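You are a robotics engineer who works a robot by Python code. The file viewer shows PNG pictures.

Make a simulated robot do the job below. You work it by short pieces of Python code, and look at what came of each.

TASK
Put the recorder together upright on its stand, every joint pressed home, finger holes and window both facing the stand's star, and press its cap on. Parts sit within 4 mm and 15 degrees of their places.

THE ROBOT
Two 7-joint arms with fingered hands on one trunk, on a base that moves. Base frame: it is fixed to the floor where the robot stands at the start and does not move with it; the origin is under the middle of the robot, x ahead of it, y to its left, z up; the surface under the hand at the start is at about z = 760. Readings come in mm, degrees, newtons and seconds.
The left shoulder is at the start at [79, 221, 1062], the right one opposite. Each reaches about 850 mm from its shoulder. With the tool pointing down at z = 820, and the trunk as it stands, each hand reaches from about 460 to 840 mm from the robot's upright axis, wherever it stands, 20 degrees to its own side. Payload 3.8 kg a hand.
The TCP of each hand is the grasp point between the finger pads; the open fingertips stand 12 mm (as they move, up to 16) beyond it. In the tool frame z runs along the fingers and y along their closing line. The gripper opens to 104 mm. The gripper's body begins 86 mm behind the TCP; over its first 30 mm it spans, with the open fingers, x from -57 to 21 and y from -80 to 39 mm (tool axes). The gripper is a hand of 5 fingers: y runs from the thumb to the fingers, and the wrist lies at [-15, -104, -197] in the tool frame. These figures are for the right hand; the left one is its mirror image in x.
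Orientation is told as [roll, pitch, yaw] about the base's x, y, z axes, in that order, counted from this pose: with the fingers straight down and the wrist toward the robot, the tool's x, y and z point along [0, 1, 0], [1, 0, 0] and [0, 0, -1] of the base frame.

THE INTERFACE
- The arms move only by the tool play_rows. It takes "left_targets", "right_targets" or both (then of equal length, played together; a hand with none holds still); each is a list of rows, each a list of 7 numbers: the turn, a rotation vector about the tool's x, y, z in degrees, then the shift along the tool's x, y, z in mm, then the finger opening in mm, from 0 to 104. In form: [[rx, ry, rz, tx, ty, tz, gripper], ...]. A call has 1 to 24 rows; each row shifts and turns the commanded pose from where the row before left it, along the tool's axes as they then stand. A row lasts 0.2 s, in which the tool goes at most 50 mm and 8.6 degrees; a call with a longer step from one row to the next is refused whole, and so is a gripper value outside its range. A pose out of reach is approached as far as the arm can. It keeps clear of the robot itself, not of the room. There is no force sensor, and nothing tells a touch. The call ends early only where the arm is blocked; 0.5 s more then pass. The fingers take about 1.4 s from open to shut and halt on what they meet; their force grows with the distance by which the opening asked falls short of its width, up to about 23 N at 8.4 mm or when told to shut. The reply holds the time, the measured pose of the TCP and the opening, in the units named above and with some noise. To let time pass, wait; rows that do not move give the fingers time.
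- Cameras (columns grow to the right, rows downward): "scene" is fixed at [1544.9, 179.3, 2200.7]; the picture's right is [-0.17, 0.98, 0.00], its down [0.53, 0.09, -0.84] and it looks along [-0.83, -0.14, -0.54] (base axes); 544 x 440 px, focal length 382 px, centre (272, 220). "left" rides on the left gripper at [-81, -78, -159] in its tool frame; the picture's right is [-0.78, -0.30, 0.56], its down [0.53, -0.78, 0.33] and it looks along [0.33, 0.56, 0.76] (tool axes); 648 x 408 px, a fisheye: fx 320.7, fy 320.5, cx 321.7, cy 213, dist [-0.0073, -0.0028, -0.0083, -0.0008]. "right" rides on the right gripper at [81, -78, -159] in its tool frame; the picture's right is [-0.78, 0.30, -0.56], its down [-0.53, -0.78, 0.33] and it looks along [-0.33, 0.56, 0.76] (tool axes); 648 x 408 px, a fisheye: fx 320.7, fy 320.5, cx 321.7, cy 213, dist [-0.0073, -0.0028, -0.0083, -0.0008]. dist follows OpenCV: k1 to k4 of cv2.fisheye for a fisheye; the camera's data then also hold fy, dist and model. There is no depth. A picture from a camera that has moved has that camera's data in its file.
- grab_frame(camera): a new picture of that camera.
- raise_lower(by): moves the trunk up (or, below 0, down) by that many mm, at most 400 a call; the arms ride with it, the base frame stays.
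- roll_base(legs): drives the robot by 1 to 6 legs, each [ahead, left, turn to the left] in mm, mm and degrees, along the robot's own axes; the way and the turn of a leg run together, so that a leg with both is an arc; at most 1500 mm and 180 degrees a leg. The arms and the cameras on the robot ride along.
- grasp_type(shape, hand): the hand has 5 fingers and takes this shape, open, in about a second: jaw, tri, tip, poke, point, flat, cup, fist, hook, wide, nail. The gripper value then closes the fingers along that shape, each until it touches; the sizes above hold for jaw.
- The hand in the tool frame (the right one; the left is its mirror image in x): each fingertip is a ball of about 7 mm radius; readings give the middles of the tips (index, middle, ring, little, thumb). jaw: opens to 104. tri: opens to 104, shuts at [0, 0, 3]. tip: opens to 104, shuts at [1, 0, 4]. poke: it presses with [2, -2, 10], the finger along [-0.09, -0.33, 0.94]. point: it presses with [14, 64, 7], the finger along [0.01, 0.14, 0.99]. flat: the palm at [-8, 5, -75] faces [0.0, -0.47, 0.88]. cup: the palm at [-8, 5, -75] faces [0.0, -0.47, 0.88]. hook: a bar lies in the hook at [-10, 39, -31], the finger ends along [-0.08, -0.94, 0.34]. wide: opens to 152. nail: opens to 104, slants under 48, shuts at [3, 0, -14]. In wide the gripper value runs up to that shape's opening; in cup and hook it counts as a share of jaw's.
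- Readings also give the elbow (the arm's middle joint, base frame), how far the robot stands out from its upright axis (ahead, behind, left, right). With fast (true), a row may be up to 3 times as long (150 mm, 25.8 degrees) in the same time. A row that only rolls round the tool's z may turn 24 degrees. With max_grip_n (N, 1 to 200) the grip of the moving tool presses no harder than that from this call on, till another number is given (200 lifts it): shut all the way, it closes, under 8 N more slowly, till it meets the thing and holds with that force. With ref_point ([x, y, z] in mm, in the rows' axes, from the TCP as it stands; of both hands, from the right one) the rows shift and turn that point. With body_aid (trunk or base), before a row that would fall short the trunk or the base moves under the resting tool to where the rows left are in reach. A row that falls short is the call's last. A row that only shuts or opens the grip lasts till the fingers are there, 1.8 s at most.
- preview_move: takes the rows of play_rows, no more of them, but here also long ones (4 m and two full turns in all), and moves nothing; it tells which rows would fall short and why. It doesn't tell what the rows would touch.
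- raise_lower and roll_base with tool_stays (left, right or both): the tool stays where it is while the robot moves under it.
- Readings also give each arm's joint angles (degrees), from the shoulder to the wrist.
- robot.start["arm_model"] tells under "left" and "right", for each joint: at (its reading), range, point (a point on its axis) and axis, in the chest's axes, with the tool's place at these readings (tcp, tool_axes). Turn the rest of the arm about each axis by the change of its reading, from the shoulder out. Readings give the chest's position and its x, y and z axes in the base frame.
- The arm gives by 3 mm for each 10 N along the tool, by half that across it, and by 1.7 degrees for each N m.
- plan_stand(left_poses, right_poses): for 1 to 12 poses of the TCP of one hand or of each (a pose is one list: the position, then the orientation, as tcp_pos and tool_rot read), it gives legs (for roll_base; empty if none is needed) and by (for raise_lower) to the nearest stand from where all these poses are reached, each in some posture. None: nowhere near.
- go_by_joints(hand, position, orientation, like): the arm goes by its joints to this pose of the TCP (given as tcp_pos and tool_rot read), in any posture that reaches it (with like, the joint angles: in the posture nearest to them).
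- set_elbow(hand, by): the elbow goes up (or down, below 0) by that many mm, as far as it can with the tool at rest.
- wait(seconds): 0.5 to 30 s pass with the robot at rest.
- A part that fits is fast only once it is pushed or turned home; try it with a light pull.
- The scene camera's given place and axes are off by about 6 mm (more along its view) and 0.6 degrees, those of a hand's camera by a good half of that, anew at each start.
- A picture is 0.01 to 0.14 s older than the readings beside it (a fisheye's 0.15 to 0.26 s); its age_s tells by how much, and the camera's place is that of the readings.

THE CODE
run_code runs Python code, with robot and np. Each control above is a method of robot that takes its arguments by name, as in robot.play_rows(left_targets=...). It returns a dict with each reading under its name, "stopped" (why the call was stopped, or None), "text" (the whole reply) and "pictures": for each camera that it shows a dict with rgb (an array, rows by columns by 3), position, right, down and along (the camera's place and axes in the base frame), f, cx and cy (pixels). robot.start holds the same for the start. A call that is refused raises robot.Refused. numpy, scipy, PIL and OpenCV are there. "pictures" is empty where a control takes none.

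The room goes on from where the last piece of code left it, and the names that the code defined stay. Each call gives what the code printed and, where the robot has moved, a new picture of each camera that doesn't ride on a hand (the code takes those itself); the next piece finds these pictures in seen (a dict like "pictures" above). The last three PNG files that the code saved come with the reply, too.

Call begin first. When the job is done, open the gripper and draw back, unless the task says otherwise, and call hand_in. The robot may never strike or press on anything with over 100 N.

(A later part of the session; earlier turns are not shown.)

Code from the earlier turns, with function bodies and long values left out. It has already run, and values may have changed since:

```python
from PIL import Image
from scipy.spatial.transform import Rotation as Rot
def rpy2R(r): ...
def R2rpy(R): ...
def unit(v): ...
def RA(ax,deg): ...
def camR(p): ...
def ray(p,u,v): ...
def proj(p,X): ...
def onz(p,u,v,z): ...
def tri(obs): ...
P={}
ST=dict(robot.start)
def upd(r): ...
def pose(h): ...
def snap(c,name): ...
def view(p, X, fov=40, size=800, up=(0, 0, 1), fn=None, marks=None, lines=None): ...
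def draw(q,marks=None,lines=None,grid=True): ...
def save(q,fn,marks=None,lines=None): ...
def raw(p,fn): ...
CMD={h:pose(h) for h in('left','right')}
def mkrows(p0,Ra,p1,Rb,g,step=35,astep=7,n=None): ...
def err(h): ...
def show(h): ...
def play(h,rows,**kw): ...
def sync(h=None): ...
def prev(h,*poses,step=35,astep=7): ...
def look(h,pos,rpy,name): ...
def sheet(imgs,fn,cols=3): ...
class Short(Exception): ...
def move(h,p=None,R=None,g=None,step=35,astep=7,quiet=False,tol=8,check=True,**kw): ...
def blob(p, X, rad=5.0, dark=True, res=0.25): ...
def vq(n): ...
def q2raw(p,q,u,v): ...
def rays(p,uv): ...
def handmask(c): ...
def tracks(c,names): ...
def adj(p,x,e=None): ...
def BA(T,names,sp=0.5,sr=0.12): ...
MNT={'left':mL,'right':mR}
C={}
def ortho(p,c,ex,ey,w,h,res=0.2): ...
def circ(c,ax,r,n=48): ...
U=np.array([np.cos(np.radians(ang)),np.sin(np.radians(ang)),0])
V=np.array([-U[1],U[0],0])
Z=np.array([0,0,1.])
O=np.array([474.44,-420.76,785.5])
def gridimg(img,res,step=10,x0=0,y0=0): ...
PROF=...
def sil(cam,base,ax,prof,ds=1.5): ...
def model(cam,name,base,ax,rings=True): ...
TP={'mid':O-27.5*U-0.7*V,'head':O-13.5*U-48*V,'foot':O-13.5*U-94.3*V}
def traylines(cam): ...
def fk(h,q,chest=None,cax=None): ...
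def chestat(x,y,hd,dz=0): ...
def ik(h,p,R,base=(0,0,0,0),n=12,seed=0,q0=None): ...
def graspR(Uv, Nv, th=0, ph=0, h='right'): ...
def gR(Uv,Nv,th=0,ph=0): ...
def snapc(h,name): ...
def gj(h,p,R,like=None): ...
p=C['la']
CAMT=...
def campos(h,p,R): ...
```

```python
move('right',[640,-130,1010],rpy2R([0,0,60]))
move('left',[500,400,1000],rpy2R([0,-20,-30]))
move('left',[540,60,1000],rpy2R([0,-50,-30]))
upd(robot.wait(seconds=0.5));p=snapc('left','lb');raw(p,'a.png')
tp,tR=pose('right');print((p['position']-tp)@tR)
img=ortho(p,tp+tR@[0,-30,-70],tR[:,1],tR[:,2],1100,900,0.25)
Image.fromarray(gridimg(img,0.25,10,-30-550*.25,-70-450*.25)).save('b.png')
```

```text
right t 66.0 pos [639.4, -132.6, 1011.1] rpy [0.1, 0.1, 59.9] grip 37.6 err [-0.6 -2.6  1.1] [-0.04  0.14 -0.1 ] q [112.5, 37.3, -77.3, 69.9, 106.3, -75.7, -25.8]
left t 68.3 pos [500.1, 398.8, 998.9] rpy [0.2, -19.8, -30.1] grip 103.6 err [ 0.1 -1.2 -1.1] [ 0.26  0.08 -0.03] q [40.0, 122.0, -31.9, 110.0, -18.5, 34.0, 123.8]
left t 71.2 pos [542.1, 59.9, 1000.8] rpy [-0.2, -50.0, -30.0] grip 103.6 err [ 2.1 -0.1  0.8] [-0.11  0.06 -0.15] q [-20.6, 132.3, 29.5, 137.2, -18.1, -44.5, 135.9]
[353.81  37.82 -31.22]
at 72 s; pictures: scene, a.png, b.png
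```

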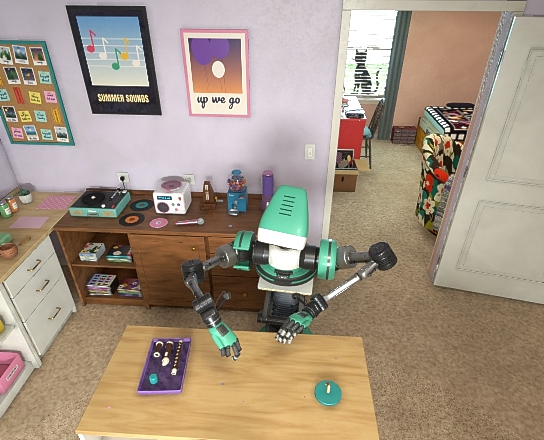

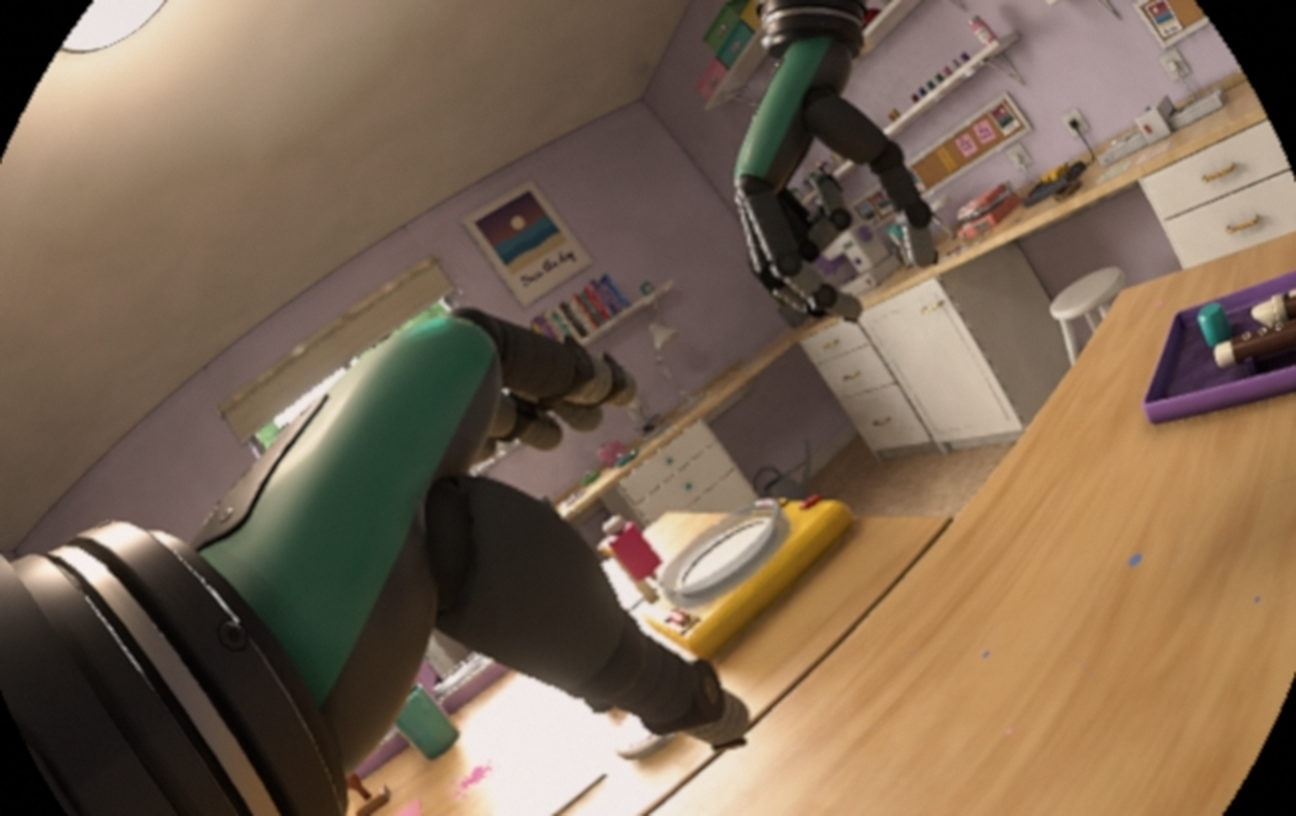

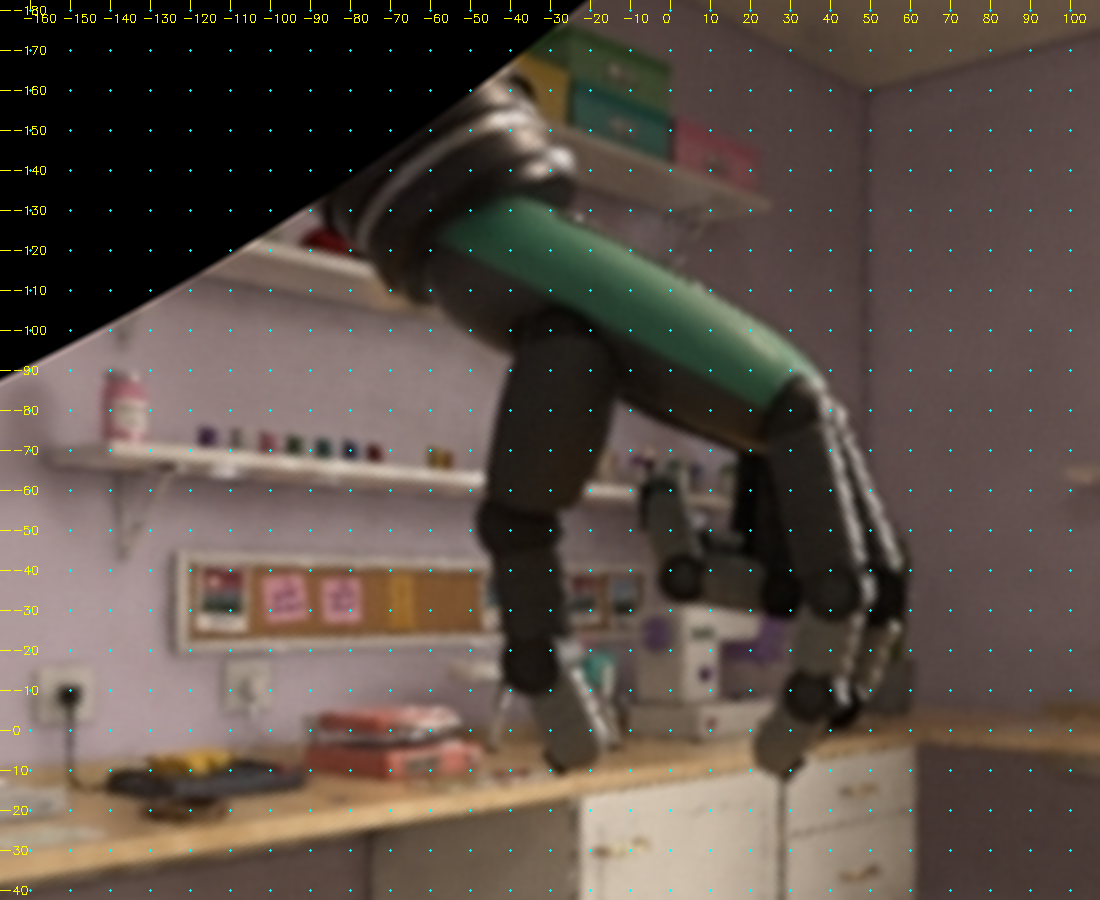

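```python
ims=[]
def prof_img(p):
    tp,tR=pose('right')
    img=ortho(p,tp+tR@[0,5,-30],tR[:,1],tR[:,2],650,500,0.2)
    img=(255*(img/255.)**0.6).astype(np.uint8)
    return gridimg(img,0.2,10,5-325*.2,-30-250*.2)
move('right',[600,-110,985],rpy2R([0,0,58]))
for sh,gs in [('tri',[30,20]),('jaw',[32,22]),('tip',[30,20])]:
    upd(robot.grasp_type(shape=sh,hand='right'))
    for g in gs:
        move('right',g=g,quiet=True);upd(robot.wait(seconds=0.5));print(sh,g,ST['right_grip_width'],ST['right_fingertips'])
        ims.append(prof_img(snapc('left','lc_%s%d'%(sh,g))))
tp,tR=pose('right');print((C['lc_tip20']['position']-tp)@tR)
sheet(ims,'a.png',2)
def tr(u,w,z): return O+u*U-w*V+(z-785.5)*Z
L=[[tr(-36,129.3,z),tr(205,129.3,z),tr(205,-35,z),tr(-36,-35,z),tr(-36,129.3,z)] for z in(763,782)]
L=[np.vstack([np.linspace(a,b,10) for a,b in zip(l[:-1],l[1:])]) for l in L]
sheet([draw(view(C[n],[550,-465,780],f,900,up=(1,0,0)),lines=L) for n,f in [('r1',62),('r11',50)]],'b.png',2)
```

```text
right t 72.6 pos [600.4, -110.6, 983.8] rpy [0.0, 0.2, 58.2] grip 37.6 err [ 0.4 -0.6 -1.2] [-0.17  0.11  0.2 ] q [110.7, 43.8, -79.8, 86.1, 103.4, -69.5, -15.4]
tri 30 30.7 [[7.7, 22.1, 4.4], [-8.7, 22.2, 3.5], [-24.7, -6.8, -55.4], [-35.5, -9.4, -62.0], [0.4, -23.0, 2.0]]
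tri 20 21.2 [[9.3, 17.2, 3.9], [-9.2, 15.8, 4.0], [-25.3, -6.3, -55.2], [-36.0, -8.3, -62.6], [0.1, -18.8, 2.8]]
jaw 32 30.6 [[6.4, 23.4, 4.1], [-11.0, 23.3, 4.1], [-27.1, 23.3, 1.6], [-43.5, 26.5, -11.6], [0.3, -23.8, 2.8]]
jaw 22 21.6 [[5.3, 17.4, 3.6], [-10.9, 17.8, 3.8], [-26.6, 19.3, 1.2], [-43.1, 21.0, -12.2], [-0.3, -18.8, 3.5]]
tip 30 27.9 [[-0.1, 22.3, 4.9], [-8.7, -4.6, -47.1], [-24.6, -6.9, -55.5], [-35.9, -8.0, -62.6], [-0.2, -23.5, 2.9]]
tip 20 20.8 [[0.4, 15.7, 4.1], [-8.7, -4.0, -47.1], [-24.8, -6.7, -56.6], [-36.8, -7.6, -61.1], [0.2, -18.6, 2.6]]
[311.04  27.98 -57.18]
at 88 s; pictures: scene, a.png, b.png
```

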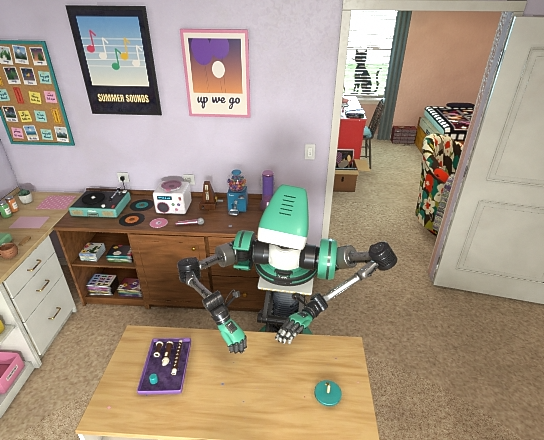

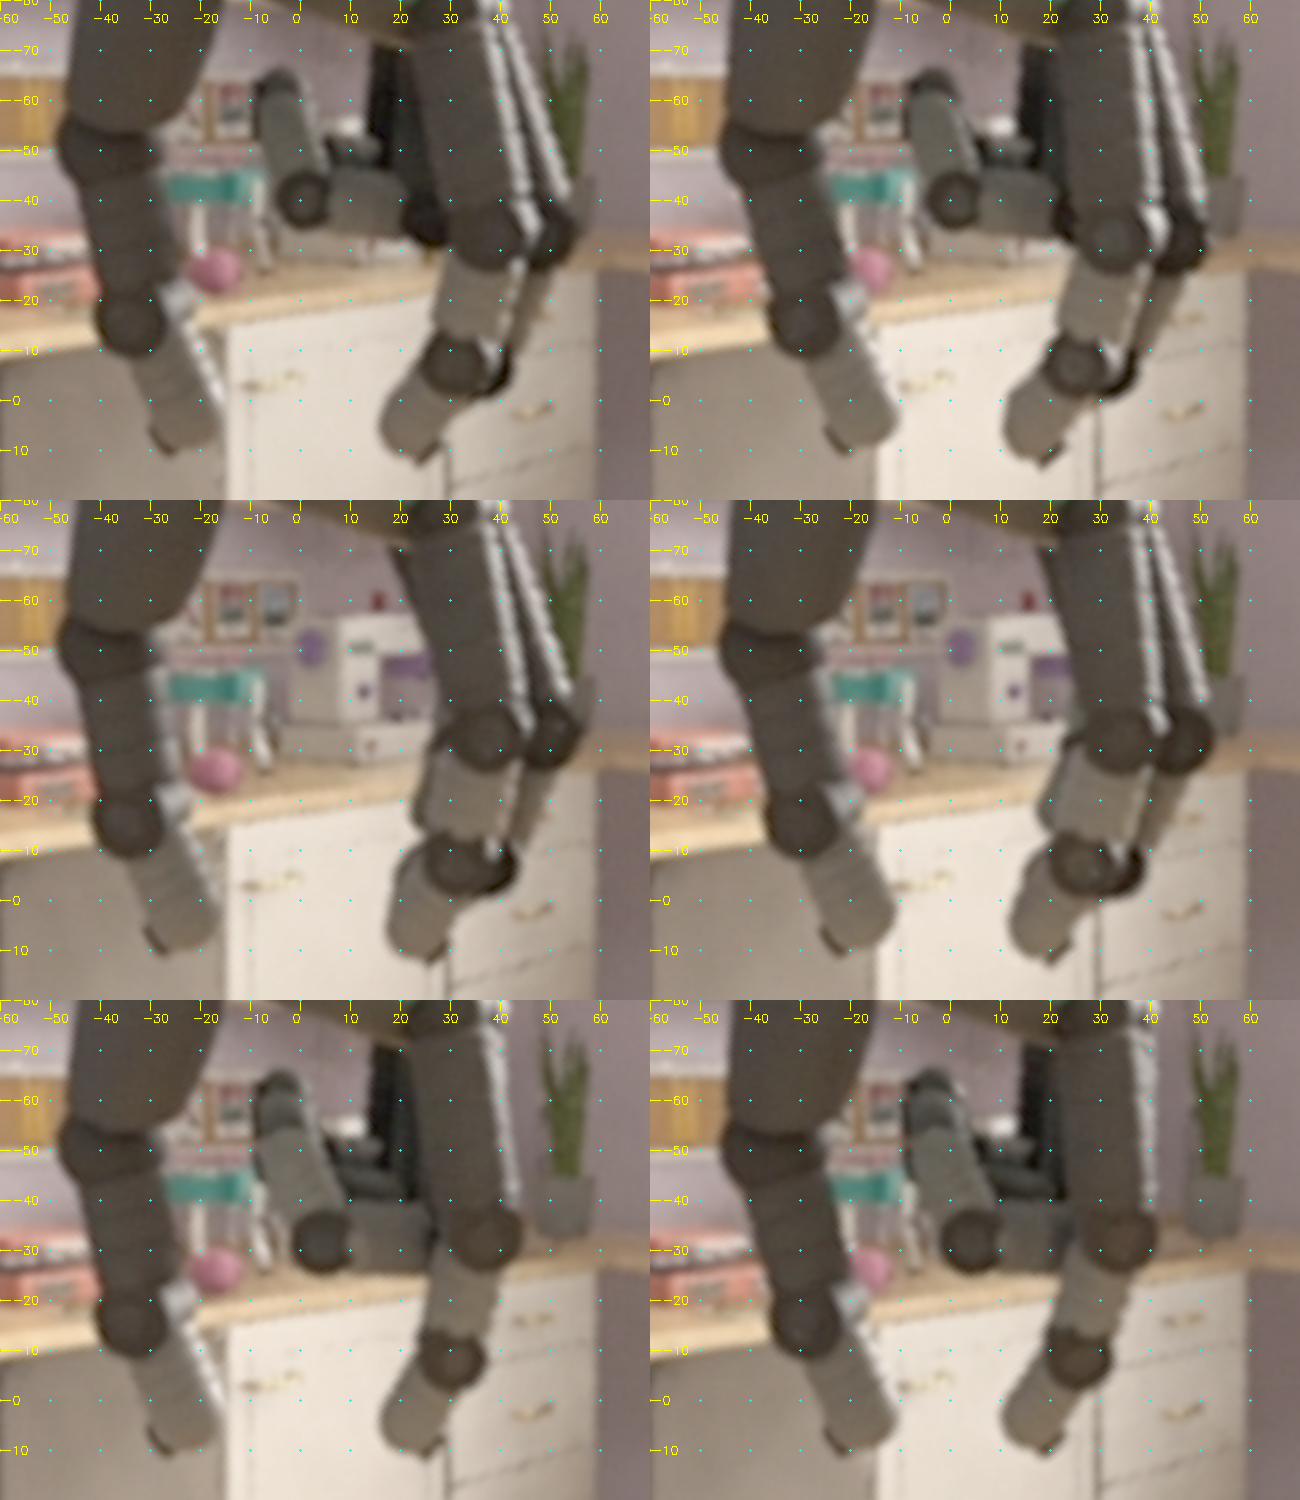

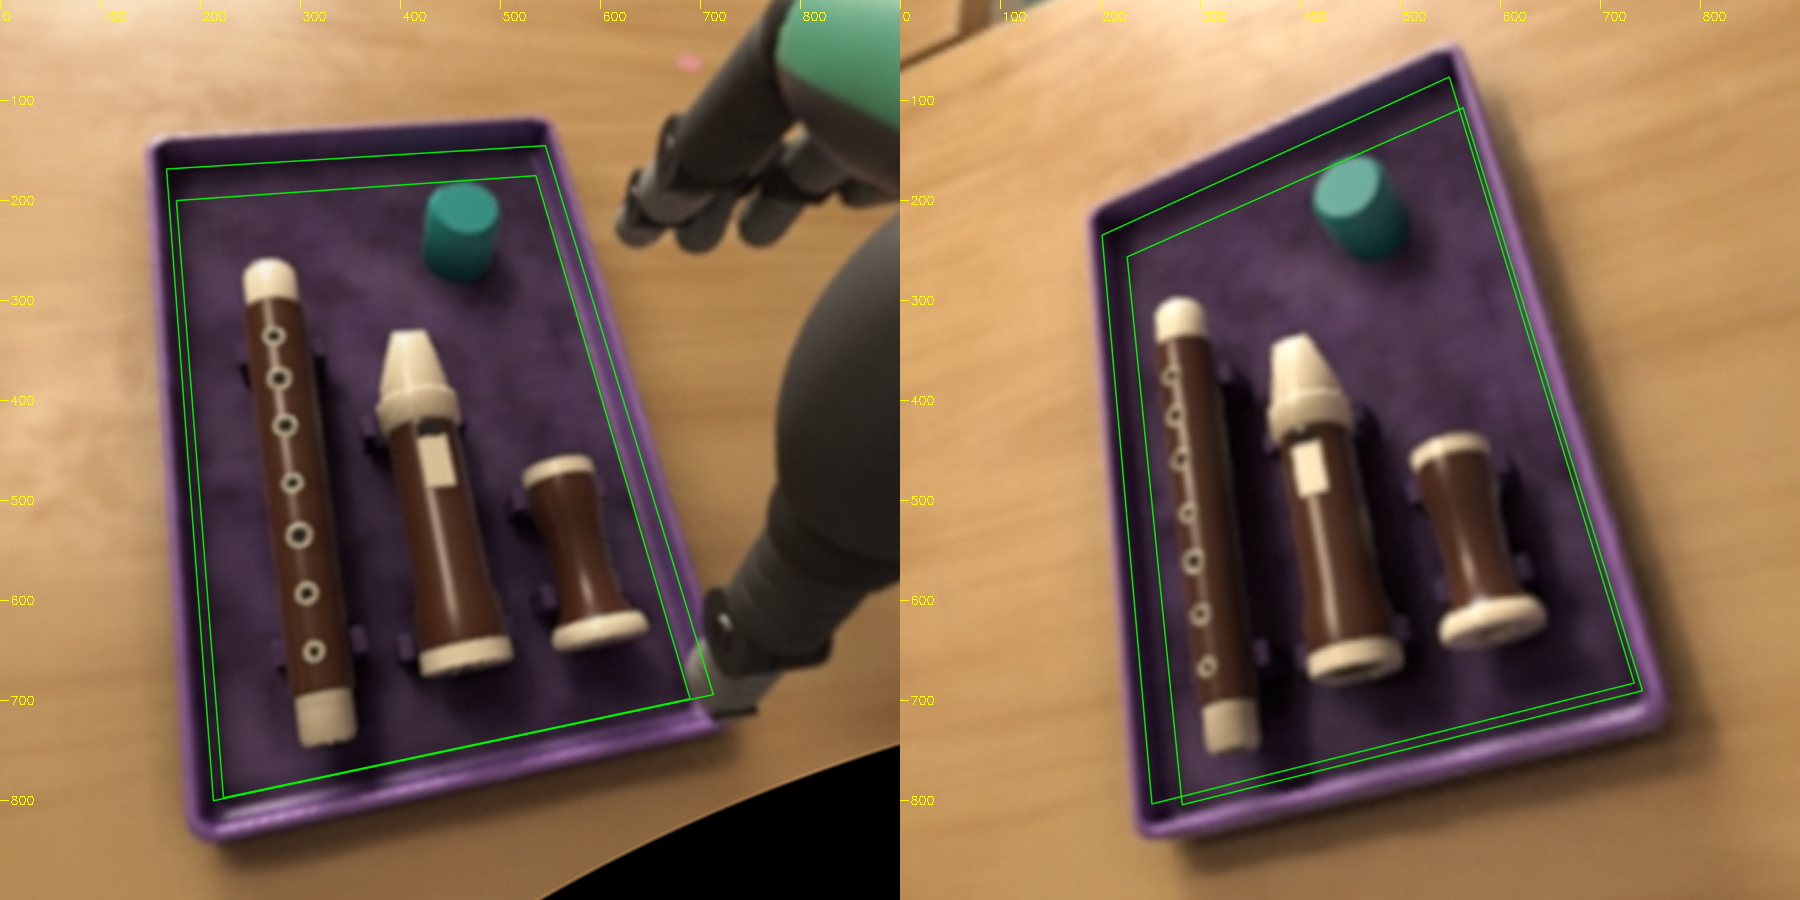

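```python
def handpts(g,shape='tri'):
    d=(g-30)/2; out=[]
    def cap(a,b,ra,rb):
        for t in np.linspace(0,1,6): out.append([*(np.array(a)*(1-t)+np.array(b)*t),ra*(1-t)+rb*t])
    xi,xm=(8,-9) if shape=='tri' else (6,-11)
    cap((xi,22+d,4.3),(xi,30.5+d,-7),7,6.5);cap((xi,30.5+d,-7),(xi,37+.7*d,-32),6.5,7.5)
    cap((xm,22+d,3.8),(xm-1,37+d,-6),7,6);cap((xm-1,37+d,-6),(-11,48+.7*d,-33),6,7)
    cap((0,-23-d,2.5),(0,-34-.9*d,-15),7,7.5);cap((0,-34-.9*d,-15),(0,-38-.5*d,-48),7.5,10)
    if shape=='tri':
        cap((-27,26,-37),(-26,1,-40),7,6);cap((-43,20,-45),(-39,0,-46),7,6)
    else:
        cap((-27,22.5+d,1.5),(-27,33+d,-9),7,6);cap((-27,33+d,-9),(-28,42+d,-34),6,7);cap((-43,25+d,-12),(-45,32+d,-26),7,6)
    return np.array(out)
def sdrev(X,base,ax,pf):
    pf=np.array(pf,float);s=(X-base)@ax;r=np.linalg.norm(X-base-s[:,None]*ax,axis=1)
    ss=np.arange(0,pf[-1,0]+.1,1.);rr=np.interp(ss,pf[:,0],pf[:,1])
    return np.min(np.hypot(s[:,None]-ss,np.maximum(r[:,None]-rr,0)),1)
def sdbox(X,u0,u1,w0,w1,z1):
    u=(X-O)@U;w=-(X-O)@V
    return np.linalg.norm(np.stack([np.maximum(np.maximum(u0-u,u-u1),0),np.maximum(np.maximum(w0-w,w-w1),0),np.maximum(X[:,2]-z1,0)],1),axis=1)
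BOX={'wallR':(-45,215,129.3,136,782),'wallL':(-45,215,-42,-35,782),'floor':(-45,215,-42,136,764)}
for nm,wc,L in[('f',94.3,[(2,10.5,12,16.7),(37.5,46.5,14,19)]),('h',48,[(-5.5,3.5,15.5,20.5),(73,82,15.5,20.5)]),('m',0.7,[(-1.5,8,11,16),(108,117,12.5,17.5)])]:
    for i,(u0,u1,a,b) in enumerate(L):
        BOX['%s%dL'%(nm,i)]=(u0,u1,wc-b,wc-a,784);BOX['%s%dR'%(nm,i)]=(u0,u1,wc+a,wc+b,784)
def clear(p,R,g,shape,parts):
    H=handpts(g,shape);X=p+H[:,:3]@R.T;d={}
    for k in parts: d[k]=(sdrev(X,TP[k],U,PROF[k])-H[:,3]).min()
    for k,b in BOX.items(): d[k]=(sdbox(X,*b)-H[:,3]).min()
    return {k:round(v,1) for k,v in sorted(d.items(),key=lambda x:x[1])[:5]}
def gR2(Uv,Nv,th,ph):
    # flipped grip; ph>0 leans the hand to the thumb's side (fingers higher)
    R=gR(Uv,Nv,th,0); return RA(Uv,ph)@R
res=[]
for th in(20,25,30):
  for ph in(10,14,18,22,26):
    for s_ in(30,33,36,39):
      R=gR2(U,Z,th,ph);p=TP['foot']+s_*U-R[:,2]*3.3
      d=clear(p,R,30,'tri',['foot','head']);dc=clear(p,R,21,'tri',['head'])
      res.append((min(min(v for k,v in d.items() if k!='foot'),min(dc.values())),th,ph,s_,d,dc))
for th in(20,25,30):
    for r_ in sorted([x for x in res if x[1]==th],key=lambda x:-x[0])[:3]: print(r_)
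print(gR2(U,Z,25,20))
```

```text
(np.float64(-1.0), 20, 14, 30, {'head': np.float64(-1.0), 'wallR': np.float64(0.3), 'f0R': np.float64(1.5), 'f0L': np.float64(2.5), 'h0R': np.float64(4.1)}, {'f0R': np.float64(-0.6), 'f0L': np.float64(0.5), 'head': np.float64(1.5), 'wallR': np.float64(3.6), 'f1L': np.float64(5.9)})
(np.float64(-1.0), 20, 14, 33, {'head': np.float64(-1.0), 'wallR': np.float64(0.3), 'f0L': np.float64(2.6), 'f1L': np.float64(3.8), 'f0R': np.float64(3.9)}, {'f0L': np.float64(0.6), 'head': np.float64(1.5), 'f0R': np.float64(2.4), 'f1L': np.float64(3.0), 'wallR': np.float64(3.6)})
(np.float64(-1.0), 20, 14, 36, {'head': np.float64(-1.0), 'wallR': np.float64(0.3), 'f1L': np.float64(1.2), 'f0L': np.float64(3.4), 'foot': np.float64(3.4)}, {'f1L': np.float64(0.1), 'f0L': np.float64(1.5), 'head': np.float64(1.6), 'wallR': np.float64(3.6), 'f0R': np.float64(5.4)})
(np.float64(-1.8), 25, 14, 30, {'head': np.float64(-1.8), 'wallR': np.float64(0.0), 'f0R': np.float64(1.6), 'f0L': np.float64(3.1), 'foot': np.float64(4.7)}, {'f0R': np.float64(-0.5), 'head': np.float64(0.6), 'f0L': np.float64(1.1), 'wallR': np.float64(3.5), 'f1L': np.float64(6.0)})
(np.float64(-1.8), 25, 14, 33, {'head': np.float64(-1.8), 'wallR': np.float64(0.0), 'f0L': np.float64(3.2), 'f1L': np.float64(3.9), 'f0R': np.float64(4.0)}, {'head': np.float64(0.7), 'f0L': np.float64(1.2), 'f0R': np.float64(2.4), 'f1L': np.float64(3.2), 'wallR': np.float64(3.5)})
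(np.float64(-1.8), 25, 14, 36, {'head': np.float64(-1.8), 'wallR': np.float64(0.0), 'f1L': np.float64(1.3), 'foot': np.float64(3.6), 'f0L': np.float64(4.0)}, {'f1L': np.float64(0.2), 'head': np.float64(0.7), 'f0L': np.float64(2.2), 'wallR': np.float64(3.5), 'f0R': np.float64(5.4)})
(np.float64(-2.0), 30, 18, 30, {'wallR': np.float64(-2.0), 'head': np.float64(-0.7), 'f0R': np.float64(1.4), 'f0L': np.float64(4.7), 'foot': np.float64(4.9)}, {'f0R': np.float64(-0.5), 'wallR': np.float64(1.2), 'head': np.float64(1.7), 'f0L': np.float64(2.9), 'f1L': np.float64(6.4)})
(np.float64(-2.0), 30, 18, 33, {'wallR': np.float64(-2.0), 'head': np.float64(-0.7), 'f0R': np.float64(3.8), 'foot': np.float64(4.4), 'f1L': np.float64(4.6)}, {'wallR': np.float64(1.2), 'head': np.float64(1.7), 'f0R': np.float64(2.5), 'f0L': np.float64(3.0), 'f1L': np.float64(3.7)})
(np.float64(-2.0), 30, 18, 36, {'wallR': np.float64(-2.0), 'head': np.float64(-0.6), 'f1L': np.float64(2.0), 'foot': np.float64(3.8), 'f0L': np.float64(5.6)}, {'f1L': np.float64(0.8), 'wallR': np.float64(1.2), 'head': np.float64(1.7), 'f0L': np.float64(3.9), 'f1R': np.float64(5.0)})
[[-0.86 -0.18 -0.47]
 [-0.32  0.92  0.22]
 [ 0.4   0.34 -0.85]]
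at 88 s; pictures: none, as the robot has not moved
```

```python
_hp=handpts
def handpts(g,shape='tri'):
    if shape!='tip': return _hp(g,shape)
    d=(g-30)/2; out=[]
    def cap(a,b,ra,rb):
        for t in np.linspace(0,1,6): out.append([*(np.array(a)*(1-t)+np.array(b)*t),ra*(1-t)+rb*t])
    cap((0,22+d,4.3),(1,30.5+d,-8),7,6.5);cap((1,30.5+d,-8),(4,37+.7*d,-32),6.5,7.5)
    cap((0,-23-d,2.5),(0,-34-.9*d,-15),7,7.5);cap((0,-34-.9*d,-15),(0,-38-.5*d,-48),7.5,10)
    cap((-10,30,-33),(-9,4,-32),7,6.5);cap((-27,26,-37),(-26,1,-40),7,6);cap((-43,20,-45),(-39,0,-46),7,6)
    return np.array(out)
for name,fn,shape,g in [('flip tri',gR2,'tri',27),('unflip tri',lambda a,b,th,ph:RA(a,-ph)@graspR(a,b,th,0),'tri',28),('flip tip',gR2,'tip',28),('unflip tip',lambda a,b,th,ph:RA(a,-ph)@graspR(a,b,th,0),'tip',28)]:
  print(name)
  for th in(0,20,35):
    res=[]
    for ph in range(-12,24,4):
      for s_ in(32,35,38):
        R=fn(U,Z,th,ph);p=TP['foot']+s_*U-R[:,2]*3.5
        d=clear(p,R,g,shape,['foot','head']);dc=clear(p,R,21,shape,['head'])
        res.append((float(min(min(v for k,v in d.items() if k!='foot'),min(dc.values())+1)),th,ph,s_,{k:float(v) for k,v in d.items()},{k:float(v) for k,v in list(dc.items())[:2]}))
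    print('  ',max(res,key=lambda x:x[0]))
```

```text
flip tri
   (1.0, 0, 16, 38, {'wallR': 1.0, 'f1L': 1.0, 'foot': 1.2, 'f0L': 2.3, 'head': 4.2}, {'f1L': 0.2, 'f0L': 1.2})
   (0.6, 20, 16, 32, {'wallR': 0.6, 'head': 1.1, 'f0R': 2.4, 'f0L': 2.4, 'foot': 2.7}, {'f0L': 1.2, 'f0R': 1.4})
   (-1.8, 35, 16, 32, {'head': -1.8, 'wallR': -0.2, 'f0R': 2.5, 'foot': 3.4, 'f0L': 4.1}, {'head': -0.1, 'f0R': 1.7})
unflip tri
   (-1.3, 0, 4, 38, {'head': -1.3, 'f1R': -1.2, 'f0R': 0.1, 'foot': 1.8, 'wallR': 5.7}, {'f1R': -1.6, 'f0R': -1.4})
   (-0.9, 20, 0, 38, {'f1R': -0.9, 'head': 0.2, 'f0R': 1.2, 'foot': 2.3, 'wallR': 4.3}, {'f1R': -1.9, 'f0R': -0.0})
   (0.30000000000000004, 35, -4, 35, {'f0R': 0.6, 'wallR': 1.1, 'head': 1.2, 'f1R': 2.2, 'foot': 3.4}, {'f0R': -0.7, 'f1R': 0.3})
flip tip
   (3.7, 0, 8, 35, {'foot': 3.6, 'wallR': 3.7, 'head': 3.8, 'f0R': 5.2, 'f0L': 5.3}, {'f0R': 4.1, 'f0L': 4.5})
   (3.4, 20, 8, 35, {'wallR': 3.4, 'foot': 3.6, 'head': 3.7, 'f0L': 5.1, 'f0R': 5.5}, {'f0L': 4.2, 'f0R': 4.5})
   (2.9, 35, 8, 35, {'wallR': 2.9, 'head': 3.3, 'foot': 3.6, 'f0L': 5.0, 'f0R': 5.7}, {'f0L': 4.1, 'f0R': 4.7})
unflip tip
   (3.7, 0, -8, 35, {'foot': 3.6, 'wallR': 3.7, 'head': 3.8, 'f0R': 4.7, 'f0L': 6.3}, {'f0R': 4.0, 'f0L': 5.2})
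   (3.4, 20, -8, 35, {'wallR': 3.4, 'head': 3.5, 'foot': 3.6, 'f0R': 4.4, 'f0L': 6.5}, {'f0R': 3.7, 'f0L': 5.5})
   (2.6, 35, -8, 35, {'wallR': 2.6, 'head': 2.9, 'foot': 3.6, 'f0R': 4.3, 'f0L': 6.7}, {'f0R': 3.6, 'wallR': 5.3})
at 88 s; pictures: none, as the robot has not moved
```

```python
move('left',[520,330,1020],rpy2R([0,-30,-30]))
def drive(x,y,hd=0):
    cx,cy,ch=ST['robot x, y, heading'];d=RA([0,0,1],-ch)@np.array([x-cx,y-cy,0])
    r=upd(robot.roll_base(legs=[[float(d[0]),float(d[1]),float(hd-ch)]]))
    extra=r['text'].split('time_s')[0].strip()
    upd(robot.wait(seconds=0.5));sync();print('base',ST['robot x, y, heading'],extra,r['stopped'])
drive(22,-300)
Rf=gR2(U,Z,32,8);pf=TP['foot']+35*U-Rf[:,2]*3.5
b=(*ST['robot x, y, heading'],0)
for dz in(0,60):
    for m,q,e in ik('right',pf+dz*Z,Rf,b,3,q0=ST['right_joint angles']): print(dz,round(m),np.round(q),np.round(e))
prev('right',(pf+110*Z,Rf),(pf+50*Z,Rf),(pf,Rf))
```

```text
left t 90.0 pos [520.3, 330.9, 1018.0] rpy [-0.1, -29.9, -30.0] grip 103.6 err [ 0.3  0.9 -2. ] [-0.03  0.13 -0.05] q [42.2, 118.6, -29.7, 119.1, -16.9, 20.8, 124.8]
base [26.5, -290.0, 0.1]  None
0 16 [  96.   41. -100.   59.  -39.   99.  102.] [ 346. -680. 1023.]
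0 11 [  85.   41.  -80.   59.  128. -104.  -72.] [ 338. -680.  990.]
60 14 [ 103.   43. -102.   63.  -35.  101.  107.] [ 342. -690. 1053.]
60 9 [  92.   44.  -81.   63.  133. -106.  -67.] [ 337. -691. 1017.]
every row is in reach
right fingertips at the last pose, as now bent (base frame): [[511.0, -493.0, 787.0], [550.0, -511.0, 823.0], [569.0, -510.0, 821.0], [582.0, -509.0, 820.0], [518.0, -526.0, 783.0]]
at 93 s; pictures: scene
```

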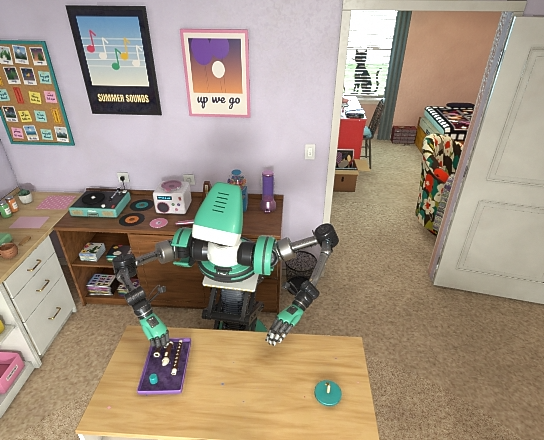

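```python
move('right',pf+110*Z,Rf,g=28)
move('right',pf+45*Z,Rf)
upd(robot.wait(seconds=0.5));p=snapc('right','g1');show('right');print(ST['right_fingertips'])
def tips(h):
    tp,tR=pose(h);return tp+np.array(ST[h+'_fingertips'])@tR.T
def ball(cam,c,r=7): return circ(c,c-cam,r,24)
T=tips('right')
save(view(p,TP['foot']+35*U+20*V,45,1000,up=Z),'a.png',lines=traylines(p['position'])+[ball(p['position'],T[i]) for i in(0,4)])
```

```text
right t 95.0 pos [517.2, -509.1, 898.2] rpy [32.0, -8.1, 101.2] grip 29.6 err [ 1.55  0.08 -0.24] [0.1  0.02 0.06] q [95.2, 42.3, -77.3, 63.1, 133.7, -110.2, -61.3]
right t 95.8 pos [516.0, -507.4, 832.8] rpy [32.0, -8.0, 101.1] grip 29.6 err [ 0.35  1.78 -0.64] [-0.    0.   -0.04] q [88.8, 40.9, -77.7, 60.8, 129.5, -106.8, -67.1]
right t 96.3 pos [516.0, -507.6, 833.1] rpy [31.9, -7.9, 101.0] grip 29.6 err [ 0.35  1.58 -0.34] [-0.08 -0.12 -0.15] q [88.9, 41.0, -77.7, 60.9, 129.5, -106.7, -67.1]
[[-0.4, 20.7, 3.8], [-8.7, -4.0, -47.1], [-24.8, -6.7, -56.6], [-36.8, -7.6, -61.1], [0.0, -22.2, 3.1]]
at 96 s; pictures: scene, a.png
```

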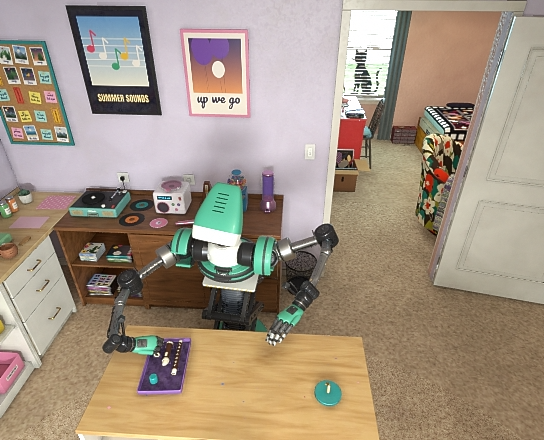

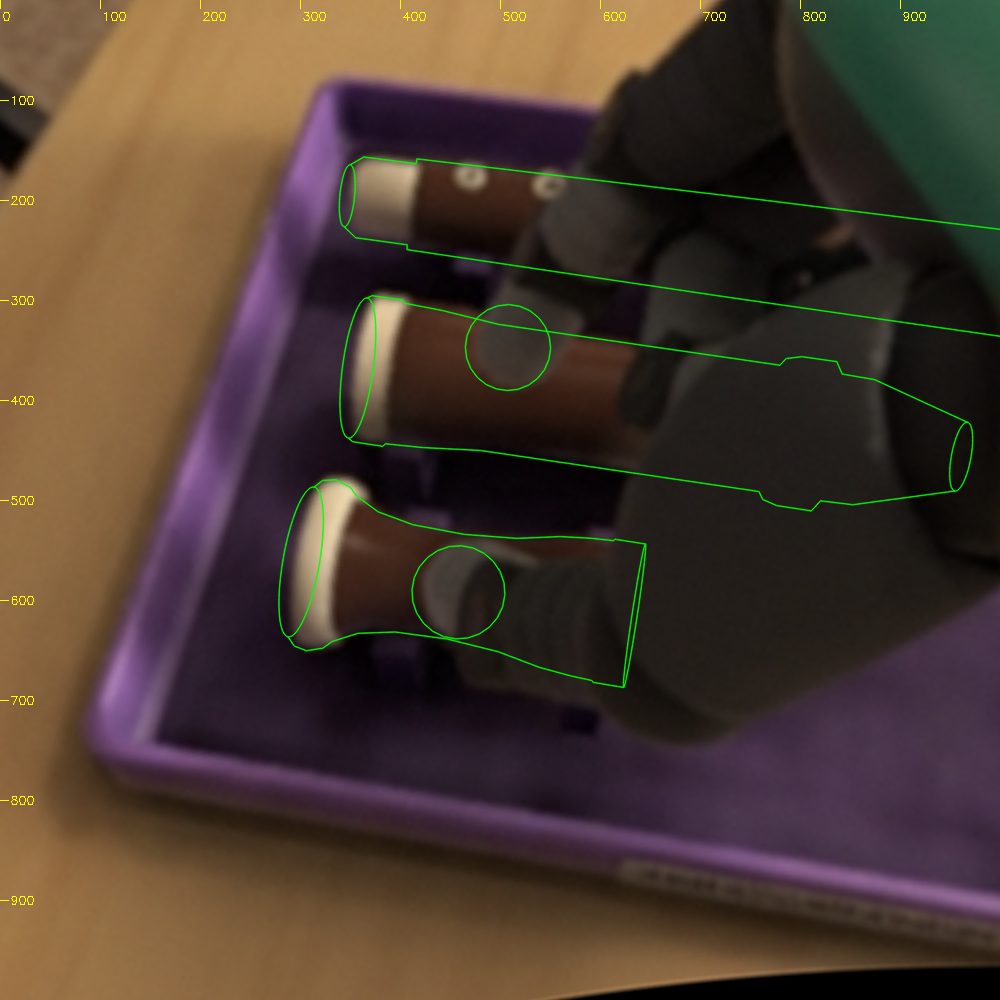

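```python
img=ortho(p,tr(80,134,772),U,-Z,1000,250,0.15);Image.fromarray((255*(img/255.)**0.6).astype(np.uint8)).save('b.png')
def meas(h,n=3):
    ps=[];Rs=[]
    for _ in range(n):
        upd(robot.grab_frame(camera=h));a,b=pose(h);ps.append(a);Rs.append(b)
    return np.mean(ps,0),Rot.from_matrix(Rs).mean().as_matrix()
def fine(h,p,R=None,it=2,tolp=0.4,**kw):
    R=CMD[h][1] if R is None else R
    move(h,p,R,quiet=True,**kw);upd(robot.wait(seconds=0.5))
    for _ in range(it):
        m=meas(h)
        if np.linalg.norm(m[0]-p)<tolp: break
        CMD[h]=m;move(h,p,R,quiet=True);upd(robot.wait(seconds=0.5))
    show(h)
fine('right',pf+22*Z,Rf)
fine('right',pf+10*Z,Rf,step=8,it=1)
p=snapc('right','g2');T=tips('right')
save(view(p,TP['foot']+35*U+20*V,45,1000,up=Z),'a.png',lines=traylines(p['position'])+[ball(p['position'],T[i]) for i in(0,4)])
```

```text
right t 99.3 pos [516.5, -510.7, 809.5] rpy [32.0, -8.0, 101.1] grip 29.6 err [ 0.85 -1.52 -0.94] [-0.    0.   -0.04] q [87.4, 39.9, -79.7, 58.5, 129.0, -105.4, -70.4]
right t 101.5 pos [514.6, -510.2, 798.4] rpy [32.0, -7.9, 101.0] grip 29.6 err [-1.05 -1.02 -0.04] [-0.1  -0.02 -0.14] q [86.4, 39.5, -79.7, 57.8, 128.4, -104.9, -71.4]
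at 102 s; pictures: scene, b.png, a.png
```

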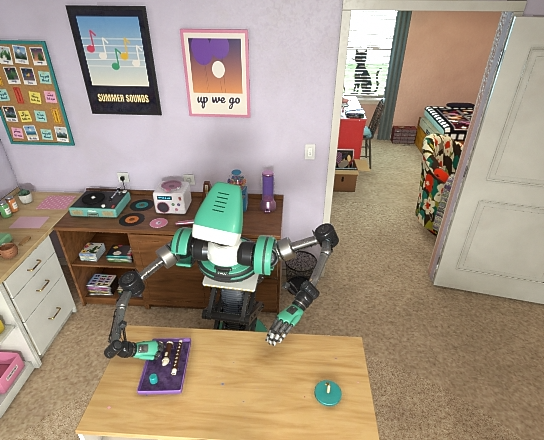

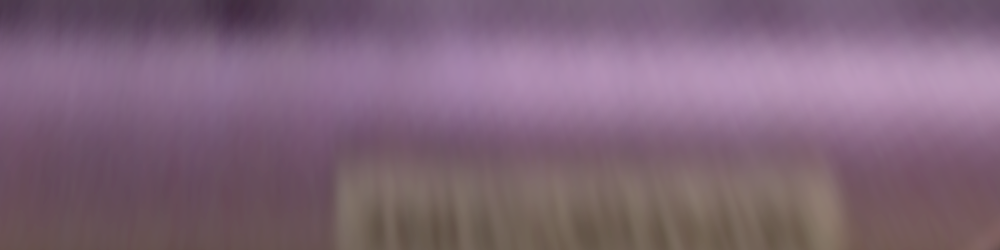

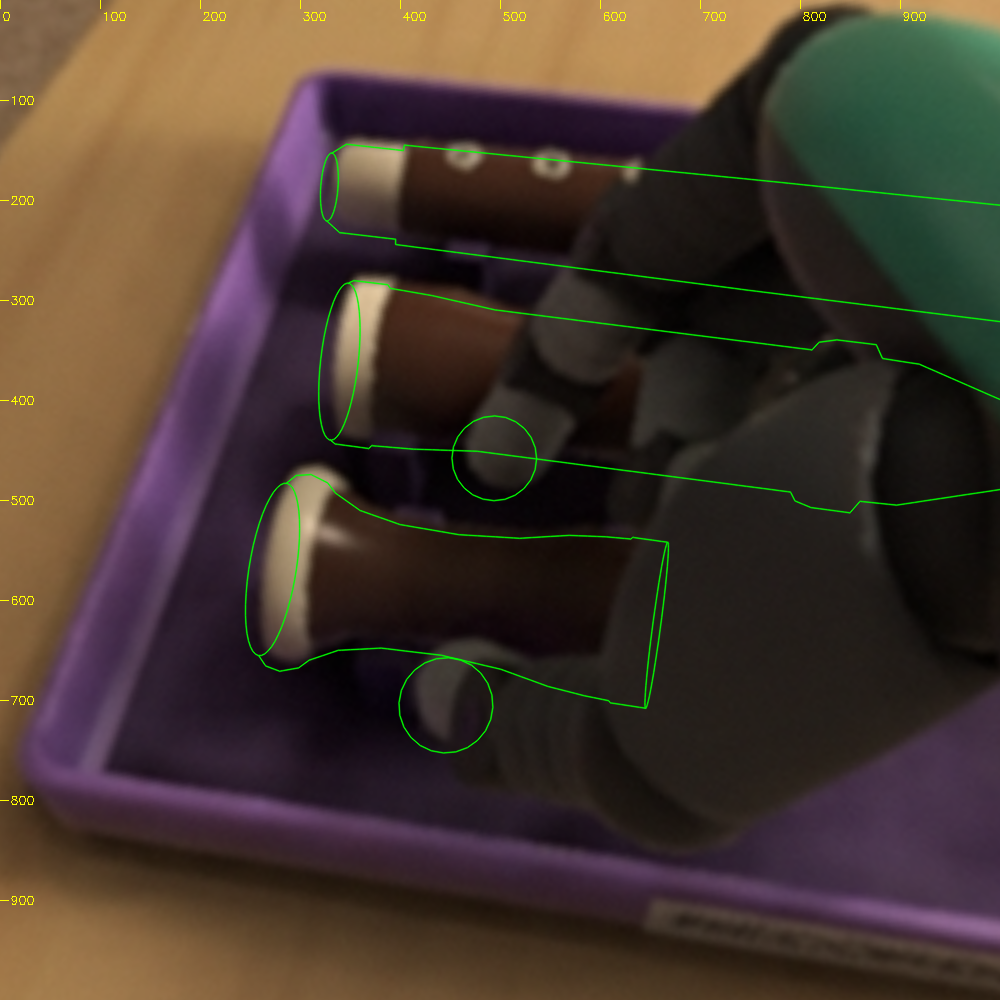

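```python
A=[];B=[]
for i in range(10):
    r=upd(robot.wait(seconds=0.5));a=r['right_tcp_pos'];r=robot.grab_frame(camera='right');
    A.append(a+r['right_tcp_pos']+list(r['pictures']['right']['position'])+r['robot x, y, heading']+r['chest position']);B.append(fk('right',r['right_joint angles'])[0])
A=np.array(A);print(A);print(A.std(0));print(A.mean(0)[:3]-(pf+10*Z))
```

```text
Traceback (most recent call last):
  File "code26", line 5, in <module>
    A.append(a+r['right_tcp_pos']+list(r['pictures']['right']['position'])+r['robot x, y, heading']+r['chest position']);B.append(fk('right',r['right_joint angles'])[0])
               ~^^^^^^^^^^^^^^^^^
KeyError: 'right_tcp_pos'
at 102 s; pictures: scene
```

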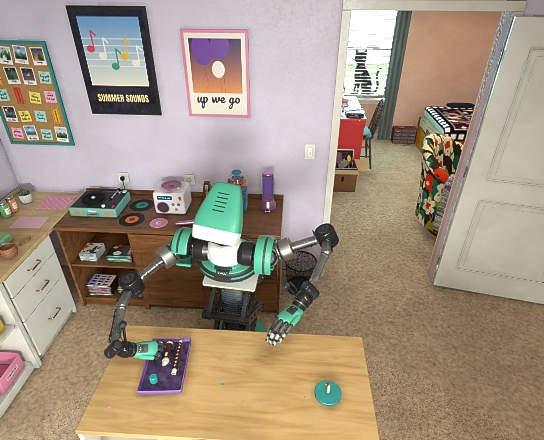

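```python
A=[]
for i in range(10):
    r=upd(robot.wait(seconds=0.5));a=r['right_tcp_pos'];g=robot.grab_frame(camera='right')
    A.append(list(a)+list(r['right_tool_rot'])+list(g['pictures']['right']['position'])+list(r['chest position']))
A=np.array(A);print(A);print(A.std(0));print(A.mean(0)[:3]-(pf+10*Z))
```

```text
[[ 514.5 -510.1  798.4   32.    -7.9  101.   550.7 -605.1  963.7   66.4 -294.4 1072.3]
 [ 514.5 -510.1  798.4   32.    -7.9  101.   550.7 -605.1  963.7   66.4 -294.4 1072.3]
 [ 514.5 -510.1  798.4   32.    -7.9  101.   550.7 -605.2  963.7   66.4 -294.4 1072.3]
 [ 514.5 -510.1  798.4   32.    -7.9  101.   550.7 -605.2  963.7   66.4 -294.4 1072.3]
 [ 514.5 -510.1  798.4   32.    -7.9  101.   550.7 -605.2  963.7   66.4 -294.4 1072.3]
 [ 514.5 -510.1  798.4   32.    -7.9  101.   550.7 -605.1  963.7   66.4 -294.4 1072.3]
 [ 514.5 -510.1  798.4   32.    -7.9  101.   550.7 -605.2  963.7   66.4 -294.4 1072.3]
 [ 514.5 -510.1  798.4   32.    -7.9  101.   550.7 -605.2  963.7   66.4 -294.4 1072.3]
 [ 514.5 -510.1  798.4   32.    -7.9  101.   550.7 -605.2  963.7   66.4 -294.4 1072.3]
 [ 514.5 -510.1  798.4   32.    -7.9  101.   550.7 -605.2  963.7   66.4 -294.4 1072.3]]
[0.   0.   0.   0.   0.   0.   0.   0.05 0.   0.   0.   0.  ]
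[-1.15 -0.92 -0.04]
at 107 s; pictures: scene
```

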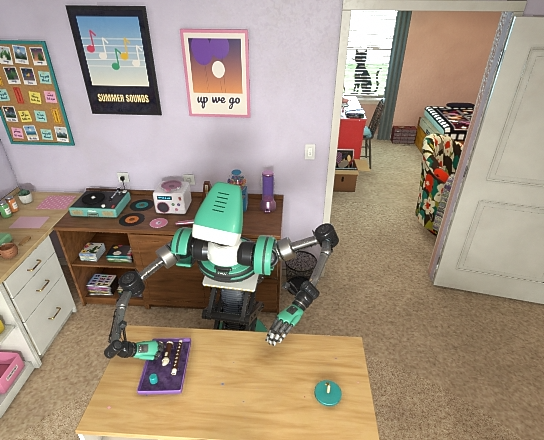

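```python
CMD['right']=(CMD['right'][0]-1.2*V-1.4*U,CMD['right'][1])
move('right',pf+9*Z,Rf)
move('right',pf,Rf,step=4)
upd(robot.wait(seconds=0.5))
p=snapc('right','g3');T=tips('right');print(ST['right_fingertips'])
i1=draw(view(p,TP['foot']+35*U+20*V,40,800,up=Z),lines=traylines(p['position'])+[ball(p['position'],T[i]) for i in(0,4)])
move('right',g=0,max_grip_n=7)
upd(robot.wait(seconds=0.5));show('right');print(ST['right_fingertips'])
p=snapc('right','g4');T=tips('right')
i2=draw(view(p,TP['foot']+35*U+20*V,40,800,up=Z),lines=traylines(p['position'])+[ball(p['position'],T[i]) for i in(0,4)])
def bright(i,g=0.65): return (255*(i/255.)**g).astype(np.uint8)
sheet([bright(i1),bright(i2)],'a.png',2)
```

```text
right t 107.6 pos [516.3, -509.0, 798.8] rpy [32.1, -7.8, 101.2] grip 29.6 err [0.65 0.18 1.36] [-0.22  0.06  0.07] q [86.3, 39.1, -79.7, 57.2, 128.3, -104.9, -71.6]
right t 108.5 pos [517.1, -508.1, 789.3] rpy [32.2, -7.8, 101.1] grip 29.6 err [1.45 1.08 0.86] [-0.23  0.16 -0.01] q [85.6, 38.5, -79.7, 56.1, 127.7, -104.7, -72.5]
[[-0.4, 20.7, 3.8], [-8.7, -4.0, -47.1], [-24.8, -6.7, -56.6], [-36.8, -7.6, -61.1], [0.0, -22.2, 3.1]]
right t 110.5 pos [516.3, -510.2, 789.0] rpy [32.0, -7.9, 101.1] grip 16.9 err [ 0.65 -1.02  0.56] [-0.1  -0.02 -0.04] q [85.5, 38.6, -79.7, 56.4, 127.7, -104.6, -72.5]
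right t 111.0 pos [516.4, -510.0, 788.9] rpy [32.0, -7.9, 101.1] grip 18.0 err [ 0.75 -0.82  0.46] [-0.1  -0.02 -0.04] q [85.5, 38.6, -79.7, 56.4, 127.7, -104.6, -72.5]
[[1.5, 15.6, 3.6], [-7.6, -3.6, -56.5], [-24.3, -5.3, -63.5], [-36.8, -5.6, -68.4], [0.1, -14.0, 2.7]]
at 111 s; pictures: scene, a.png
```

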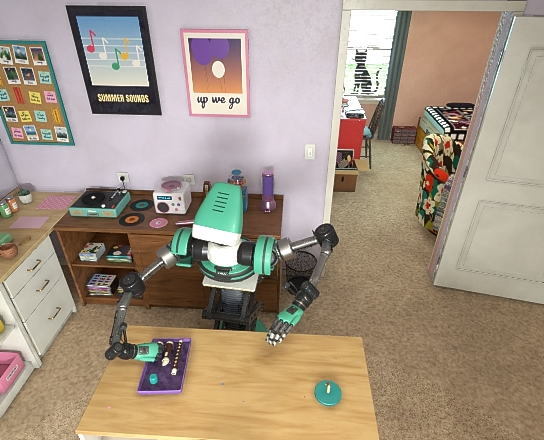

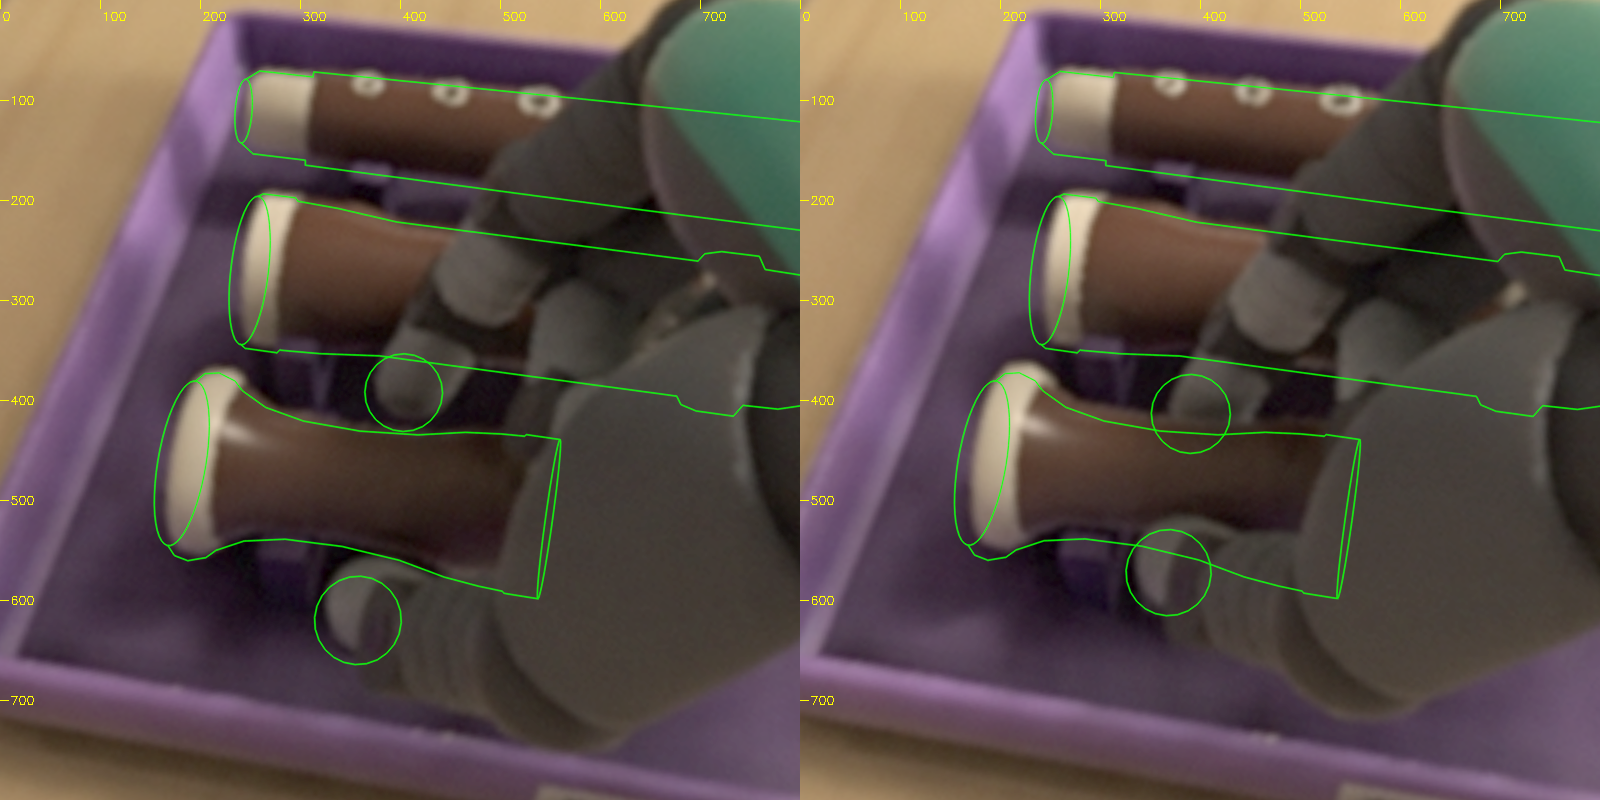

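```python
def inhand(p,h,Lt):   # tool-frame curves -> base frame for picture p
    tp,tR=p[h+'_pose'];return [tp+np.array(l)@tR.T for l in Lt]
FB=Rf.T@(TP['foot']-pf);FA=Rf.T@U;print(FB,FA)
def held(p,name,B,A,h='right'):
    tp,tR=p[h+'_pose'];return model(p['position'],name,tp+tR@B,tR@A)
move('right',pf+20*Z,Rf,step=4,max_grip_n=12)
upd(robot.wait(seconds=0.5));p=snapc('right','g5')
i1=draw(view(p,pose('right')[0],40,800,up=Z),lines=held(p,'foot',FB,FA))
move('right',pf+110*Z,Rf,step=12)
upd(robot.wait(seconds=0.5));p=snapc('right','g6');print(ST['right_fingertips'])
i2=draw(view(p,pose('right')[0],40,800,up=Z),lines=held(p,'foot',FB,FA))
sheet([bright(i1),bright(i2)],'a.png',2)
```

```text
[29.68 -0.   22.05] [-0.85  0.   -0.53]
right t 112.5 pos [516.7, -508.7, 808.9] rpy [32.0, -7.9, 101.1] grip 17.6 err [1.05 0.48 0.46] [-0.1  -0.02 -0.04] q [86.8, 39.7, -78.5, 58.3, 128.2, -105.7, -70.1]
right t 115.0 pos [516.5, -508.2, 898.8] rpy [32.0, -7.9, 101.1] grip 17.6 err [0.85 0.98 0.36] [-0.1  -0.02 -0.04] q [93.9, 42.0, -75.6, 63.0, 132.4, -110.5, -60.9]
[[0.6, 14.5, 2.5], [-8.3, -3.3, -59.0], [-24.7, -4.5, -65.1], [-37.0, -4.6, -70.3], [0.1, -14.0, 2.7]]
at 116 s; pictures: scene, a.png
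```

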